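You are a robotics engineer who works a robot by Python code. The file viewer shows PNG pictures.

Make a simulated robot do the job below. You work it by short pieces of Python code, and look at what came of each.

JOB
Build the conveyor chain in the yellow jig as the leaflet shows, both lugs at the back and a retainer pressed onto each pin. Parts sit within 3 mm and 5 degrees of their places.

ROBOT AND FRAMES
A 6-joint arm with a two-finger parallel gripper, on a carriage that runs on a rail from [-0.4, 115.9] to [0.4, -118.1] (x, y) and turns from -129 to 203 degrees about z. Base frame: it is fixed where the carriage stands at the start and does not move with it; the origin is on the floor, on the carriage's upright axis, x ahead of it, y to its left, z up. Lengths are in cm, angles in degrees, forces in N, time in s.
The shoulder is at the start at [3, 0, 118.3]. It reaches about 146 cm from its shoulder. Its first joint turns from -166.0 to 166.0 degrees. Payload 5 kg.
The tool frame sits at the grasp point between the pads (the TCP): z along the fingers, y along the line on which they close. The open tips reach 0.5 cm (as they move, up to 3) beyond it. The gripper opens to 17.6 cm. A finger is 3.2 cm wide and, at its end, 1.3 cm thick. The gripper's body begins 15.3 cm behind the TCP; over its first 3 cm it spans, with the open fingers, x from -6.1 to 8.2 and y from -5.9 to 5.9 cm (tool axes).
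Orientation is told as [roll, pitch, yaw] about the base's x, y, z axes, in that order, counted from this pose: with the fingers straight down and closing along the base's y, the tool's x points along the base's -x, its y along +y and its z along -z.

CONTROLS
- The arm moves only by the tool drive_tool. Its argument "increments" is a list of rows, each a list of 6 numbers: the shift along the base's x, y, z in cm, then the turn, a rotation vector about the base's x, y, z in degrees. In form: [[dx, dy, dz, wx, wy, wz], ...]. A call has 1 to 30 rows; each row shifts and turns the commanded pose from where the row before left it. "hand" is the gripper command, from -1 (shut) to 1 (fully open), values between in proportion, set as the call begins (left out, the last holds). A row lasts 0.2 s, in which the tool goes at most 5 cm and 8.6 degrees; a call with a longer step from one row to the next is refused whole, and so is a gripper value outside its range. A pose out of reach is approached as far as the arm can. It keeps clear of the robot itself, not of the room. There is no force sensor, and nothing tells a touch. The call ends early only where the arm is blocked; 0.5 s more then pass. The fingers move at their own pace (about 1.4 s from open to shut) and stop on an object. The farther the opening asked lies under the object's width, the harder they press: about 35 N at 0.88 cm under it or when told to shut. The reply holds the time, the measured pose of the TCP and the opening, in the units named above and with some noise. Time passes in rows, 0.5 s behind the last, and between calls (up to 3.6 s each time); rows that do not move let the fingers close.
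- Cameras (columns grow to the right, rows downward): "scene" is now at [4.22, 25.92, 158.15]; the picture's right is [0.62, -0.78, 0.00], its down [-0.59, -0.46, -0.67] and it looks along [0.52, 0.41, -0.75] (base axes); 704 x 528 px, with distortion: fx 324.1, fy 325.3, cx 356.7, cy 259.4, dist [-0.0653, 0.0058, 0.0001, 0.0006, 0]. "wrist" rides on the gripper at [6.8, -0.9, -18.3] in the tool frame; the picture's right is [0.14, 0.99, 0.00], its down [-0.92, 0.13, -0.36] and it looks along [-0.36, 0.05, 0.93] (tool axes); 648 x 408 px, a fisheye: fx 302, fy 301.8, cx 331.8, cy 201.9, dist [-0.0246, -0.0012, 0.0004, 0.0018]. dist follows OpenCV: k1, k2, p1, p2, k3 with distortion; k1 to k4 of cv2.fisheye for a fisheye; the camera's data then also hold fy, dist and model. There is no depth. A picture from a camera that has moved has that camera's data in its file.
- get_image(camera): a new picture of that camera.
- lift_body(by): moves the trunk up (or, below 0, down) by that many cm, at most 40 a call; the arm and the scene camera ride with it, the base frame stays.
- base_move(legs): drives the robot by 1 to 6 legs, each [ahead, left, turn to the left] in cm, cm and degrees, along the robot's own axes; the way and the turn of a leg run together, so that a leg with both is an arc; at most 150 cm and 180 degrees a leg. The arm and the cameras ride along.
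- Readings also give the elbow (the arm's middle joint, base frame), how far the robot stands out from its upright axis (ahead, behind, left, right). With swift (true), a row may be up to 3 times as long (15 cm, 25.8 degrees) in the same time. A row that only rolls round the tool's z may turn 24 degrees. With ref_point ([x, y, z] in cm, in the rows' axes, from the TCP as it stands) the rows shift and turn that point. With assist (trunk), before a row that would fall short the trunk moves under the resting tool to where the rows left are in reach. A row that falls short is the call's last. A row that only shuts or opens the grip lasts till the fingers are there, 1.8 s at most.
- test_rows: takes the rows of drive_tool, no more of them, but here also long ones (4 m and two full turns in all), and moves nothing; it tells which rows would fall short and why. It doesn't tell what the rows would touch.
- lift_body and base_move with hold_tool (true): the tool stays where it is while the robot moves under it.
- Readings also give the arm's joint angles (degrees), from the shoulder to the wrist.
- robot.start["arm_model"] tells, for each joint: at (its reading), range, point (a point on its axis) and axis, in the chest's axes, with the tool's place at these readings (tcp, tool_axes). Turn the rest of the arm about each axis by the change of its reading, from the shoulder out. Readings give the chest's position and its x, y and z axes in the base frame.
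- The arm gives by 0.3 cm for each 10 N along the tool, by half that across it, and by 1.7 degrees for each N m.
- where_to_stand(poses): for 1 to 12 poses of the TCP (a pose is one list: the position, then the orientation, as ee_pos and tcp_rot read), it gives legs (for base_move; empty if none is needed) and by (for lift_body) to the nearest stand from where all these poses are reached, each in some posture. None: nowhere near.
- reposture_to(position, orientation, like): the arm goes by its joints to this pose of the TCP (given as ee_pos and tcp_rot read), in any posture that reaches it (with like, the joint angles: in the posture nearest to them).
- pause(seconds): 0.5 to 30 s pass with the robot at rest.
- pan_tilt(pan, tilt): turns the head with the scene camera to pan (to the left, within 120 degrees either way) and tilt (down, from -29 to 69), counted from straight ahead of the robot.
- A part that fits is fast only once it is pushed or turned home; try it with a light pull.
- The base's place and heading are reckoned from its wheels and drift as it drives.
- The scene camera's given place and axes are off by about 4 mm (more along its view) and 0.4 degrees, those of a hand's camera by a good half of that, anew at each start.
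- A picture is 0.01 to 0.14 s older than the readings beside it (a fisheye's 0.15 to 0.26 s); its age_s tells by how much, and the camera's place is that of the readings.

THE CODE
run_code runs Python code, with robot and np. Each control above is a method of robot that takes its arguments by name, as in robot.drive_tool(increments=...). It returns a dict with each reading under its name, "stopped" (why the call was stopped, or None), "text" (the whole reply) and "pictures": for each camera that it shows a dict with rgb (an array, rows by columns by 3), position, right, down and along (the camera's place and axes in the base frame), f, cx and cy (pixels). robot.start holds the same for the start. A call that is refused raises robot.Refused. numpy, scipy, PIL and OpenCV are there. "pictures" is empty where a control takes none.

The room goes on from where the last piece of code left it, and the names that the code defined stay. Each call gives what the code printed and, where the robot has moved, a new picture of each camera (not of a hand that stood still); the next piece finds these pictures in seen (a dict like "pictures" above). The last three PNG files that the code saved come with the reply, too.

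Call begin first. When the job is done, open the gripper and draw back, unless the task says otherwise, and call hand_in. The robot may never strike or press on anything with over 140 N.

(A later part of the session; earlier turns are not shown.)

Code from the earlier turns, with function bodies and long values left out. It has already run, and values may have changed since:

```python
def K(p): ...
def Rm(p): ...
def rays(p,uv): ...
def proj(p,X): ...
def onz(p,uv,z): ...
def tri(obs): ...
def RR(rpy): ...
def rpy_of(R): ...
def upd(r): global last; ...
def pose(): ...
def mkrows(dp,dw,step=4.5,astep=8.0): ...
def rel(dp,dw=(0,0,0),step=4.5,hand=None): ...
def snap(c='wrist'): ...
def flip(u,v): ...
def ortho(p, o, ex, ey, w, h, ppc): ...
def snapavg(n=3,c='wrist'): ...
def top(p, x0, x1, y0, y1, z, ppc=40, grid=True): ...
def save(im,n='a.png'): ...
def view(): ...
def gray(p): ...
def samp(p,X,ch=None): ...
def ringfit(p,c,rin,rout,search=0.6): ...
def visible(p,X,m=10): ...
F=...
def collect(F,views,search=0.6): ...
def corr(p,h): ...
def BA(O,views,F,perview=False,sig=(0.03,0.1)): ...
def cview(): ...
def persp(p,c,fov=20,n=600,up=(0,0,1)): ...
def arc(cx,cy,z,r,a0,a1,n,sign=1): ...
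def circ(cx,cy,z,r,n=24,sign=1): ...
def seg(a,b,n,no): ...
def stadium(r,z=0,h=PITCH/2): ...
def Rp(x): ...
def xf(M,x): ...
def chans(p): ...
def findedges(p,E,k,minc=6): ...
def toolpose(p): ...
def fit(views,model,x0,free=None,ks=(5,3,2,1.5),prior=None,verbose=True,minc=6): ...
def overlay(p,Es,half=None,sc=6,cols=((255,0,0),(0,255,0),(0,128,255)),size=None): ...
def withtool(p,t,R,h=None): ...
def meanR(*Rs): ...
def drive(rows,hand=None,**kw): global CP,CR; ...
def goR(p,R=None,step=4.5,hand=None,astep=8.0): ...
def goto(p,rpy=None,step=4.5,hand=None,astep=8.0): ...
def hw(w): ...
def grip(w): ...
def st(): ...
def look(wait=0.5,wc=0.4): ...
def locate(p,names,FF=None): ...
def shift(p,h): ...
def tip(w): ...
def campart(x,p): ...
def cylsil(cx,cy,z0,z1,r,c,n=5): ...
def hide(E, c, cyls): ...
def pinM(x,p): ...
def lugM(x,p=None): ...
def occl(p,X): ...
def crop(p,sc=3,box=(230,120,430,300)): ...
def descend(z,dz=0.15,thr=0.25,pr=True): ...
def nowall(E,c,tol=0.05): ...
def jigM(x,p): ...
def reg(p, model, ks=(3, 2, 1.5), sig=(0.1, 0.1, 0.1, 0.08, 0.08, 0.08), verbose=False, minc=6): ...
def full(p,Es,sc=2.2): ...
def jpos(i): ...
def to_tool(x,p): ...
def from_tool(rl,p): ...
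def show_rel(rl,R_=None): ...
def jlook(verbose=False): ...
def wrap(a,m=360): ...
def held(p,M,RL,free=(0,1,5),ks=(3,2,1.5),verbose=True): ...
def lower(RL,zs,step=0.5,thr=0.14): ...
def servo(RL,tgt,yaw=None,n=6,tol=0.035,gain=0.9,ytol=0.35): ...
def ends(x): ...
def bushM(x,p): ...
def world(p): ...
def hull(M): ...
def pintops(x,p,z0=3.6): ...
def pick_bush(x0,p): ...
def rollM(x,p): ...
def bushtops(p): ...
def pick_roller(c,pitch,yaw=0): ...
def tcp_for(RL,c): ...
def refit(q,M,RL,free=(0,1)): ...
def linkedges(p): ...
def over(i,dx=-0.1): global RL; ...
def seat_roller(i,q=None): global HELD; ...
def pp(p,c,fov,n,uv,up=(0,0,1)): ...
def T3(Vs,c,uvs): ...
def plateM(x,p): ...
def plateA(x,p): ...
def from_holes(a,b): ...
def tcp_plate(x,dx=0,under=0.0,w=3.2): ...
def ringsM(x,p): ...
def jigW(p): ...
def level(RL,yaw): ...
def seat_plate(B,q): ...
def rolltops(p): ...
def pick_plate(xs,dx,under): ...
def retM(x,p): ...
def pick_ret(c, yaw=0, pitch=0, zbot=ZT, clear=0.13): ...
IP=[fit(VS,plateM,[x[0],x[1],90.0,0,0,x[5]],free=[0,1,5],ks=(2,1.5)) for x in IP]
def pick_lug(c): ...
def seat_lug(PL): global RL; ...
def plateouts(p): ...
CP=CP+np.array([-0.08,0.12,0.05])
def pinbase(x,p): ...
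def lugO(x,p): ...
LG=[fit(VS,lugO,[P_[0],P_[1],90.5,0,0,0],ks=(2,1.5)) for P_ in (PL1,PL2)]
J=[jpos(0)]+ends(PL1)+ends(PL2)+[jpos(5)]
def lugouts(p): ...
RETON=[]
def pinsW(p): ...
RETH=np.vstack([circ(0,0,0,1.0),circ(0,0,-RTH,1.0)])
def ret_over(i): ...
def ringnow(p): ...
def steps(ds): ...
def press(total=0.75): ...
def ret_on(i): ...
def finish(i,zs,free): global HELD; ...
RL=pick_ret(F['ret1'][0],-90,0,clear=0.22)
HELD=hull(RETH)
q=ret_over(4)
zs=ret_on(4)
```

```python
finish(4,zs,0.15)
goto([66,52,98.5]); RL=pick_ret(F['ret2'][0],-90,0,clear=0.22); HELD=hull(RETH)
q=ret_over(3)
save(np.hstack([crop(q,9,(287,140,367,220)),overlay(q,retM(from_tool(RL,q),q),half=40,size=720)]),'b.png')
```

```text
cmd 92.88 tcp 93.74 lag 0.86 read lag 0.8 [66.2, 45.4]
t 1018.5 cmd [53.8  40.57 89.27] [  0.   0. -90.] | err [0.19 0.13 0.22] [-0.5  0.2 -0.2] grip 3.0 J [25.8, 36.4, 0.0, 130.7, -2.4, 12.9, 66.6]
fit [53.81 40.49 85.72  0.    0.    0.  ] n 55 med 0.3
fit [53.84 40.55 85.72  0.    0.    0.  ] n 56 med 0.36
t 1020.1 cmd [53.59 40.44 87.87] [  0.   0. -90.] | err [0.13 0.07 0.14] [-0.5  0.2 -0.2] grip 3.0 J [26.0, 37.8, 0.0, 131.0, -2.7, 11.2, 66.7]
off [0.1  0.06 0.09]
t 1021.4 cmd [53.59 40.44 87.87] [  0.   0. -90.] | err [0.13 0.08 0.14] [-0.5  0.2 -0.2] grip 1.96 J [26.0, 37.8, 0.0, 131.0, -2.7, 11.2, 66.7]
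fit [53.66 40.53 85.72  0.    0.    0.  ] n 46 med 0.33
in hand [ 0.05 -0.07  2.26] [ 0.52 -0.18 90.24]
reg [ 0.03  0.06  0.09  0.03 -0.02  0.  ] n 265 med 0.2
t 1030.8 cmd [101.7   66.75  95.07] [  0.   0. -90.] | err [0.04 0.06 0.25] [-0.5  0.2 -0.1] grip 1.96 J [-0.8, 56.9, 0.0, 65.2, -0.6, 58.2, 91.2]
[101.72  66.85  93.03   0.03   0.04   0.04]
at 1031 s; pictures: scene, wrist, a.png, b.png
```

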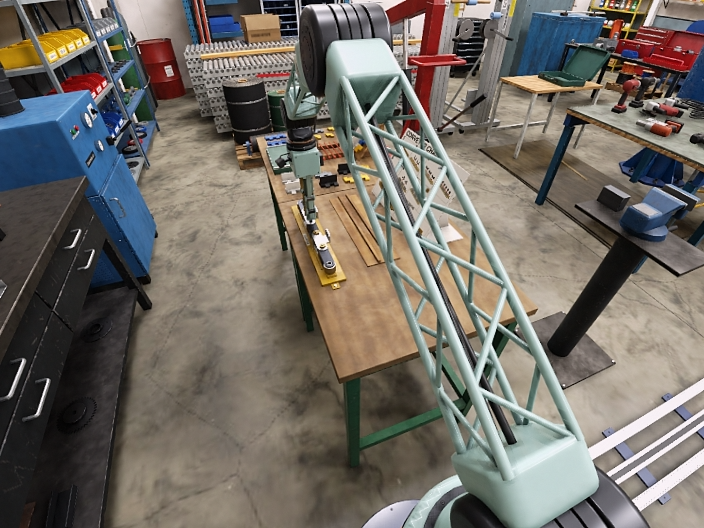

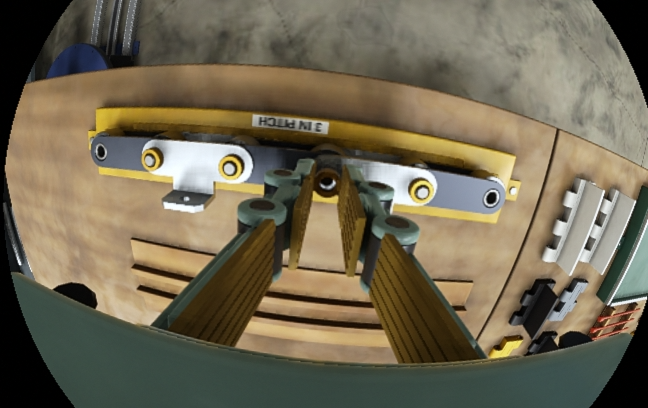

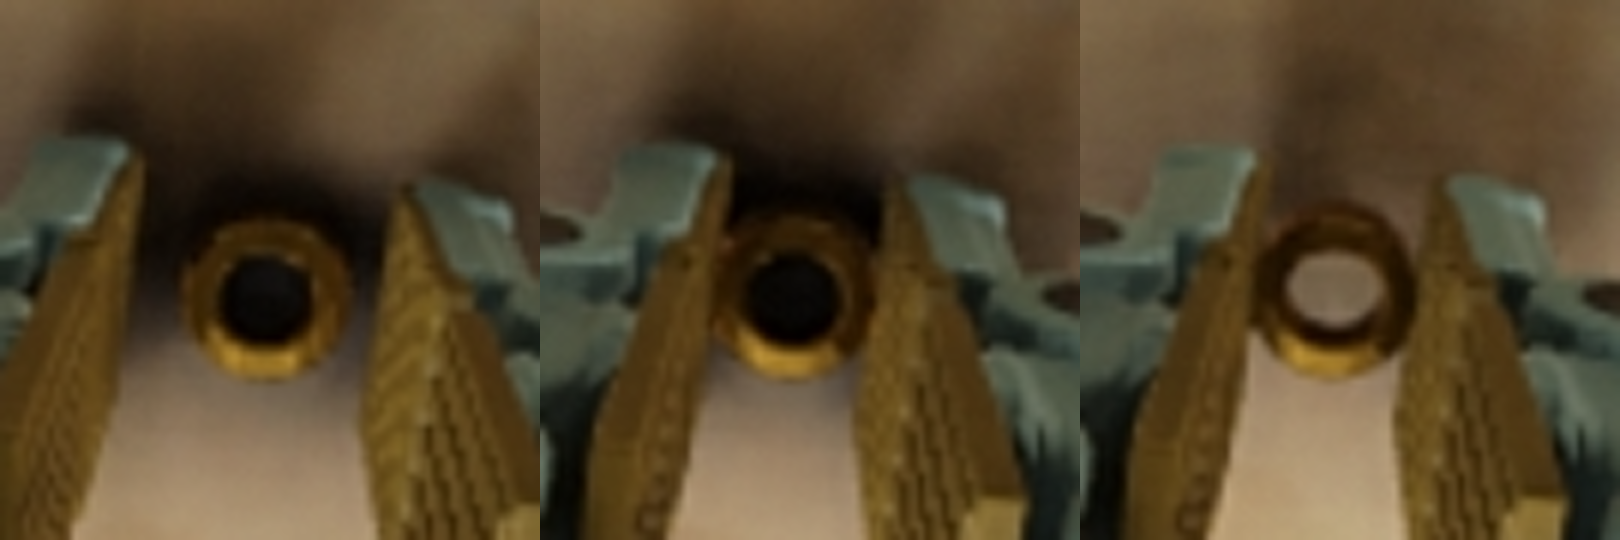

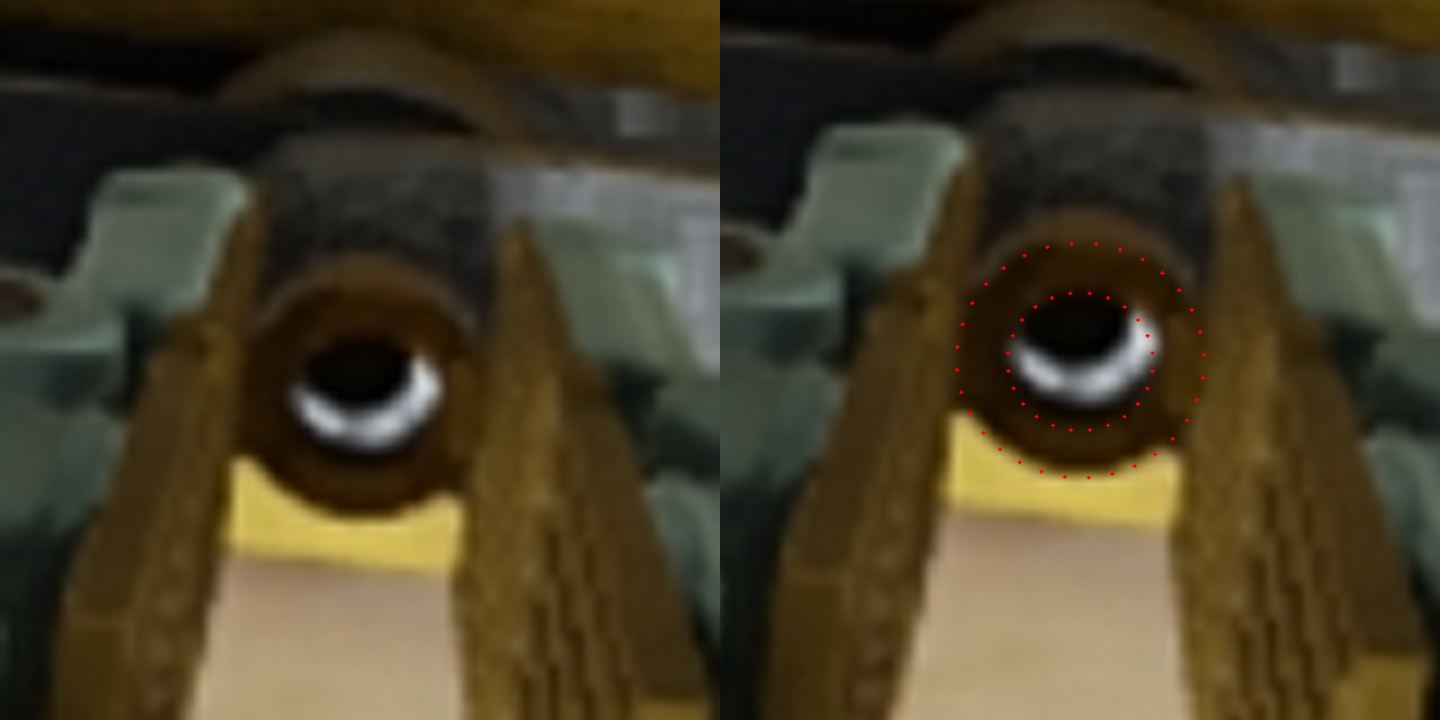

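```python
zs=ret_on(3)
```

```text
servo [101.71  66.85  92.84   0.05   0.03   0.05] err [-0.08 -0.05] 0 h [ 0.01  0.04  0.14  0.02  0.02 -0.04]
servo [101.67  66.76  92.79   0.06   0.04   0.05] err [-0.04  0.05] 0 h [ 0.02 -0.01  0.1   0.01 -0.01 -0.03]
servo [101.61  66.89  92.84   0.04   0.04   0.05] err [ 0.03 -0.08] 0 h [ 0.08  0.03  0.14  0.02 -0.03 -0.03]
servo [101.62  66.78  92.78   0.07   0.02   0.06] err [0.01 0.02] 0 h [ 0.03  0.04  0.09 -0.    0.01 -0.04]
cmd z 94.58 lag [0.05 0.05 0.26] part [101.61  66.78  92.58   0.07   0.01   0.06] w 1.96
cmd z 94.38 lag [0.06 0.05 0.26] part [101.62  66.78  92.38   0.06   0.04   0.05] w 1.96
cmd z 94.18 lag [0.06 0.06 0.21] part [101.62  66.78  92.13   0.06   0.05   0.05] w 1.96
cmd z 93.88 lag [0.05 0.06 0.24] part [101.61  66.79  91.86   0.02   0.01   0.06] w 1.96
cmd z 93.58 lag [0.06 0.07 0.24] part [101.61  66.79  91.57   0.06   0.05   0.05] w 1.96
free lag 0.24408836027852487
cmd 93.1 tcp 93.74 lag 0.63 read lag 0.53 [57.6, 65.7]
cmd 92.84 tcp 93.73 lag 0.89 read lag 0.78 [57.7, 65.6]
cmd 92.58 tcp 93.73 lag 1.14 read lag 1.04 [57.8, 65.4]
cmd 92.58 tcp 93.72 lag 1.14 read lag 1.02 [57.8, 65.3]
ring top 91.46128729261125
cmd 93.46 tcp 93.73 lag 0.27 read lag 0.16 [57.6, 65.7]
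cmd 93.54 tcp 93.73 lag 0.19 read lag 0.08 [57.6, 65.7]
cmd 93.61 tcp 93.73 lag 0.13 read lag 0.01 [57.6, 65.7]
at 1049 s; pictures: scene, wrist, a.png
```

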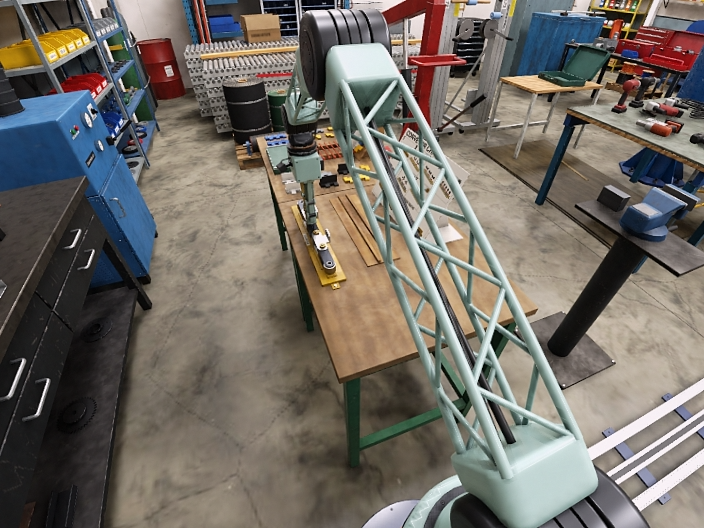

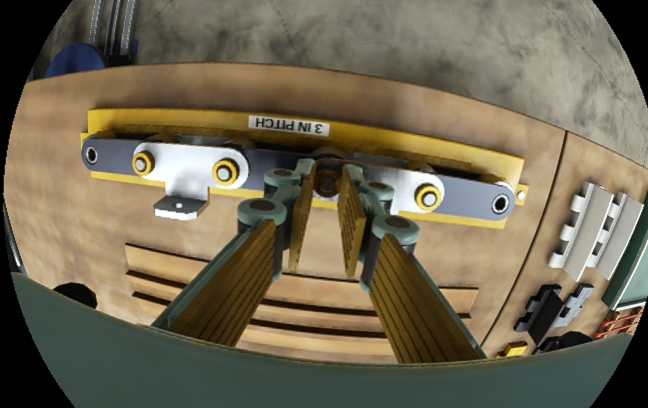

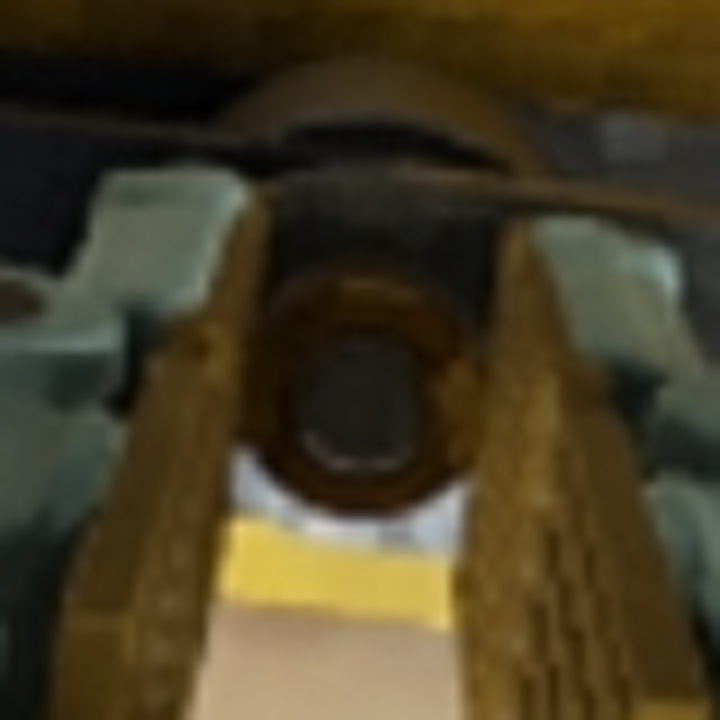

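```python
finish(3,zs,0.24)
WORLD=[jigW]; VS=[]
goto([102,66.7,100],hand=1); goto([105,66.7,99],[0,0,-90]); VS.append(jlook())
goto([98,62,103]); VS.append(jlook())
goto([90,66.7,99]); VS.append(jlook())
goto([98,75,98],[0,-50,-90]); VS.append(jlook())
goto([90,65.5,100],[0,0,0]); VS.append(jlook())
goto([100,65.5,100]); VS.append(jlook())
goto([109,65.5,100]); VS.append(jlook())
for i in (1,2,3,4):
    x=fit(VS,retM,[J[i][0],J[i][1],91.3,0,0,0],free=[0,1,2],ks=(2,1.5),verbose=False); print('ret',i,x[:2]-jpos(i)[:2],x[2])
for k,P_ in enumerate(LG):
    x=fit(VS,lugO,P_,ks=(2,1.5),verbose=False); print('lug',x[:2]-(jpos(2*k+1)+jpos(2*k+2))[:2]/2,x[2:])
for k,P_ in enumerate(IP):
    x=fit(VS,lambda x,p:xf(nowall(stadium(1.59),campart(x,p),0.1),x),P_,free=[0,1,5],ks=(1.5,1.5),verbose=False); print('plate',x[:2]-(jpos(2*k)+jpos(2*k+1))[:2]/2,x[5])
save(np.vstack([persp(VS[3],(97.8,66.7,89),50,1600)[520:1050],top(VS[1],72.8,122.8,60,73,90.5,32)[:,:1600]]))
save(np.hstack([persp(VS[3],(c,66.7,90.5),14,800)[150:650] for c in (105.4,90.2)]),'b.png')
```

```text
cmd 92.78 tcp 93.73 lag 0.95 read lag 0.95 [57.7, 65.6]
ret 1 [0.09 0.02] 91.38234921243907
ret 2 [0.09 0.  ] 91.35577401529727
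ret 3 [0.01 0.1 ] 91.43525068889315
ret 4 [0.01 0.08] 91.44892409294926
lug [0.12 0.07] [90.44  0.82  0.01  0.31]
lug [0.01 0.12] [90.46  0.68 -0.34 -0.06]
plate [0.09 0.03] 0.4571615735730355
plate [-0.08  0.09] 0.06566964489375404
plate [-0.06  0.06] -0.3730016188341764
at 1070 s; pictures: scene, wrist, a.png, b.png
```

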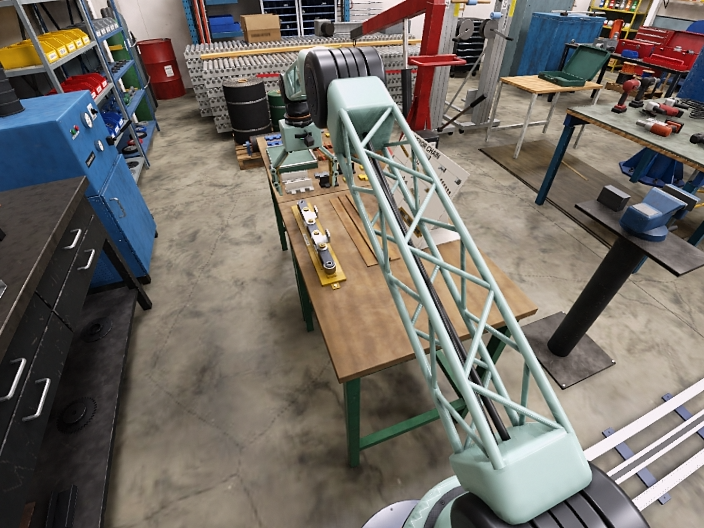

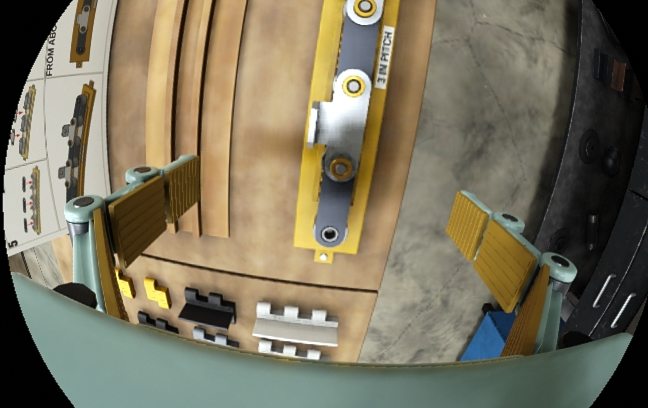

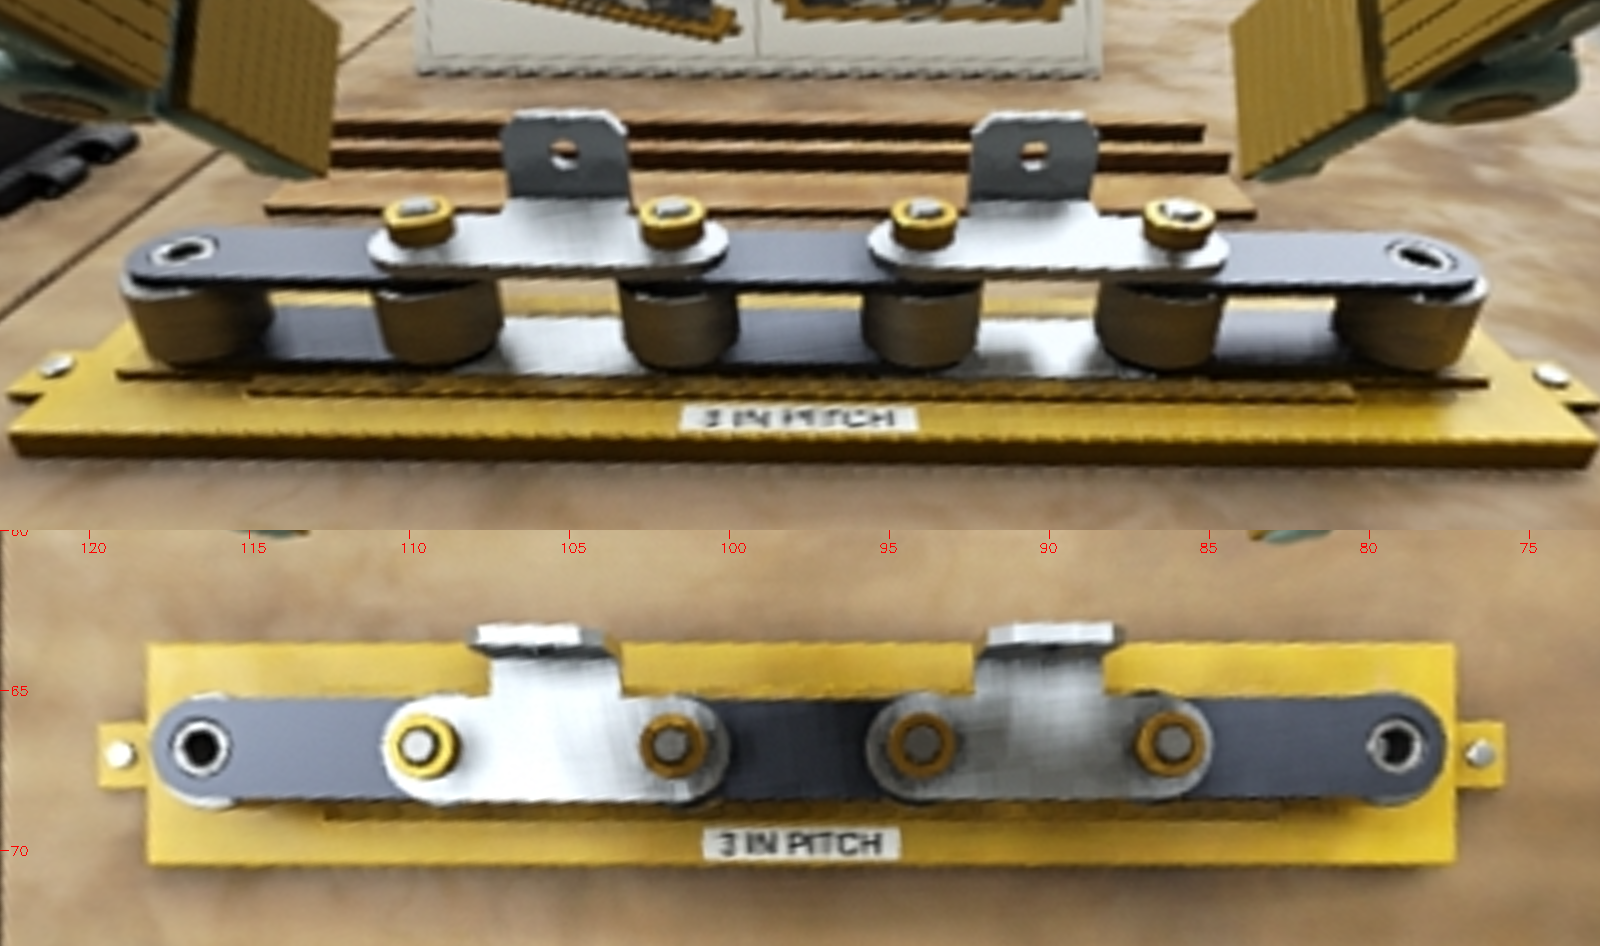

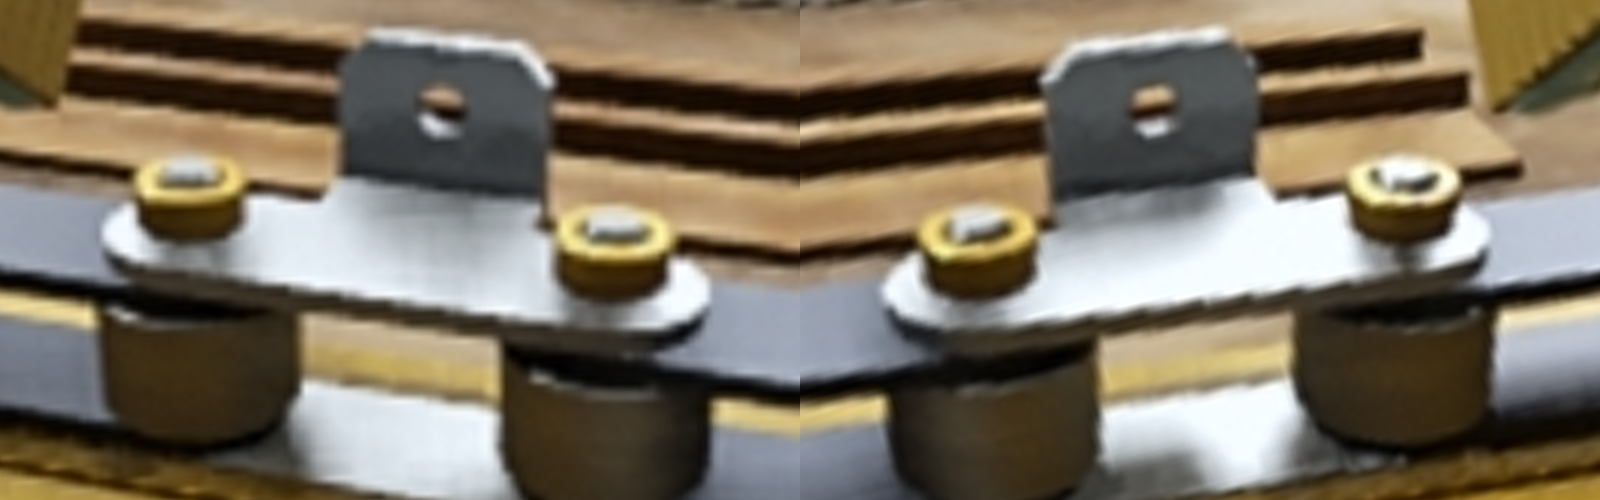

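```python
goto([100,65.5,112],hand=1); goto([72,60,122]); upd(robot.pause(seconds=2)); st()
```

```text
t 1074.6 cmd [ 72.  60. 122.] [ 0. -0. -0.] | err [-0.1  -0.09  0.12] [-0.1 -0.4  0.2] grip 17.62 J [4.7, 20.7, 0.0, 102.0, -0.1, 56.8, -4.8]
at 1075 s; pictures: scene, wrist
```

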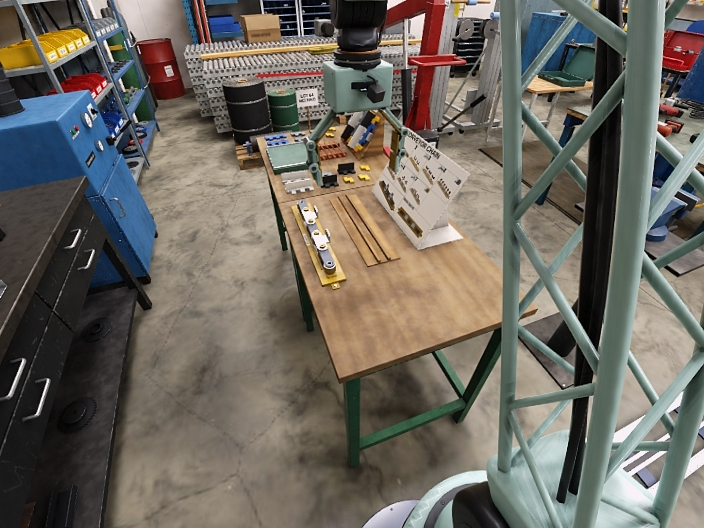

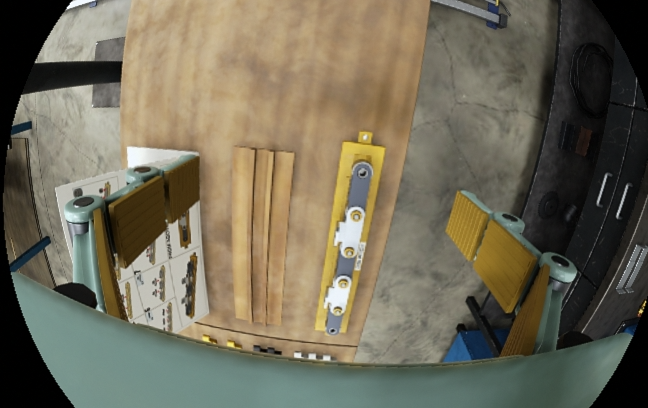

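Request:
hand_in()

```text
Handed in.
```

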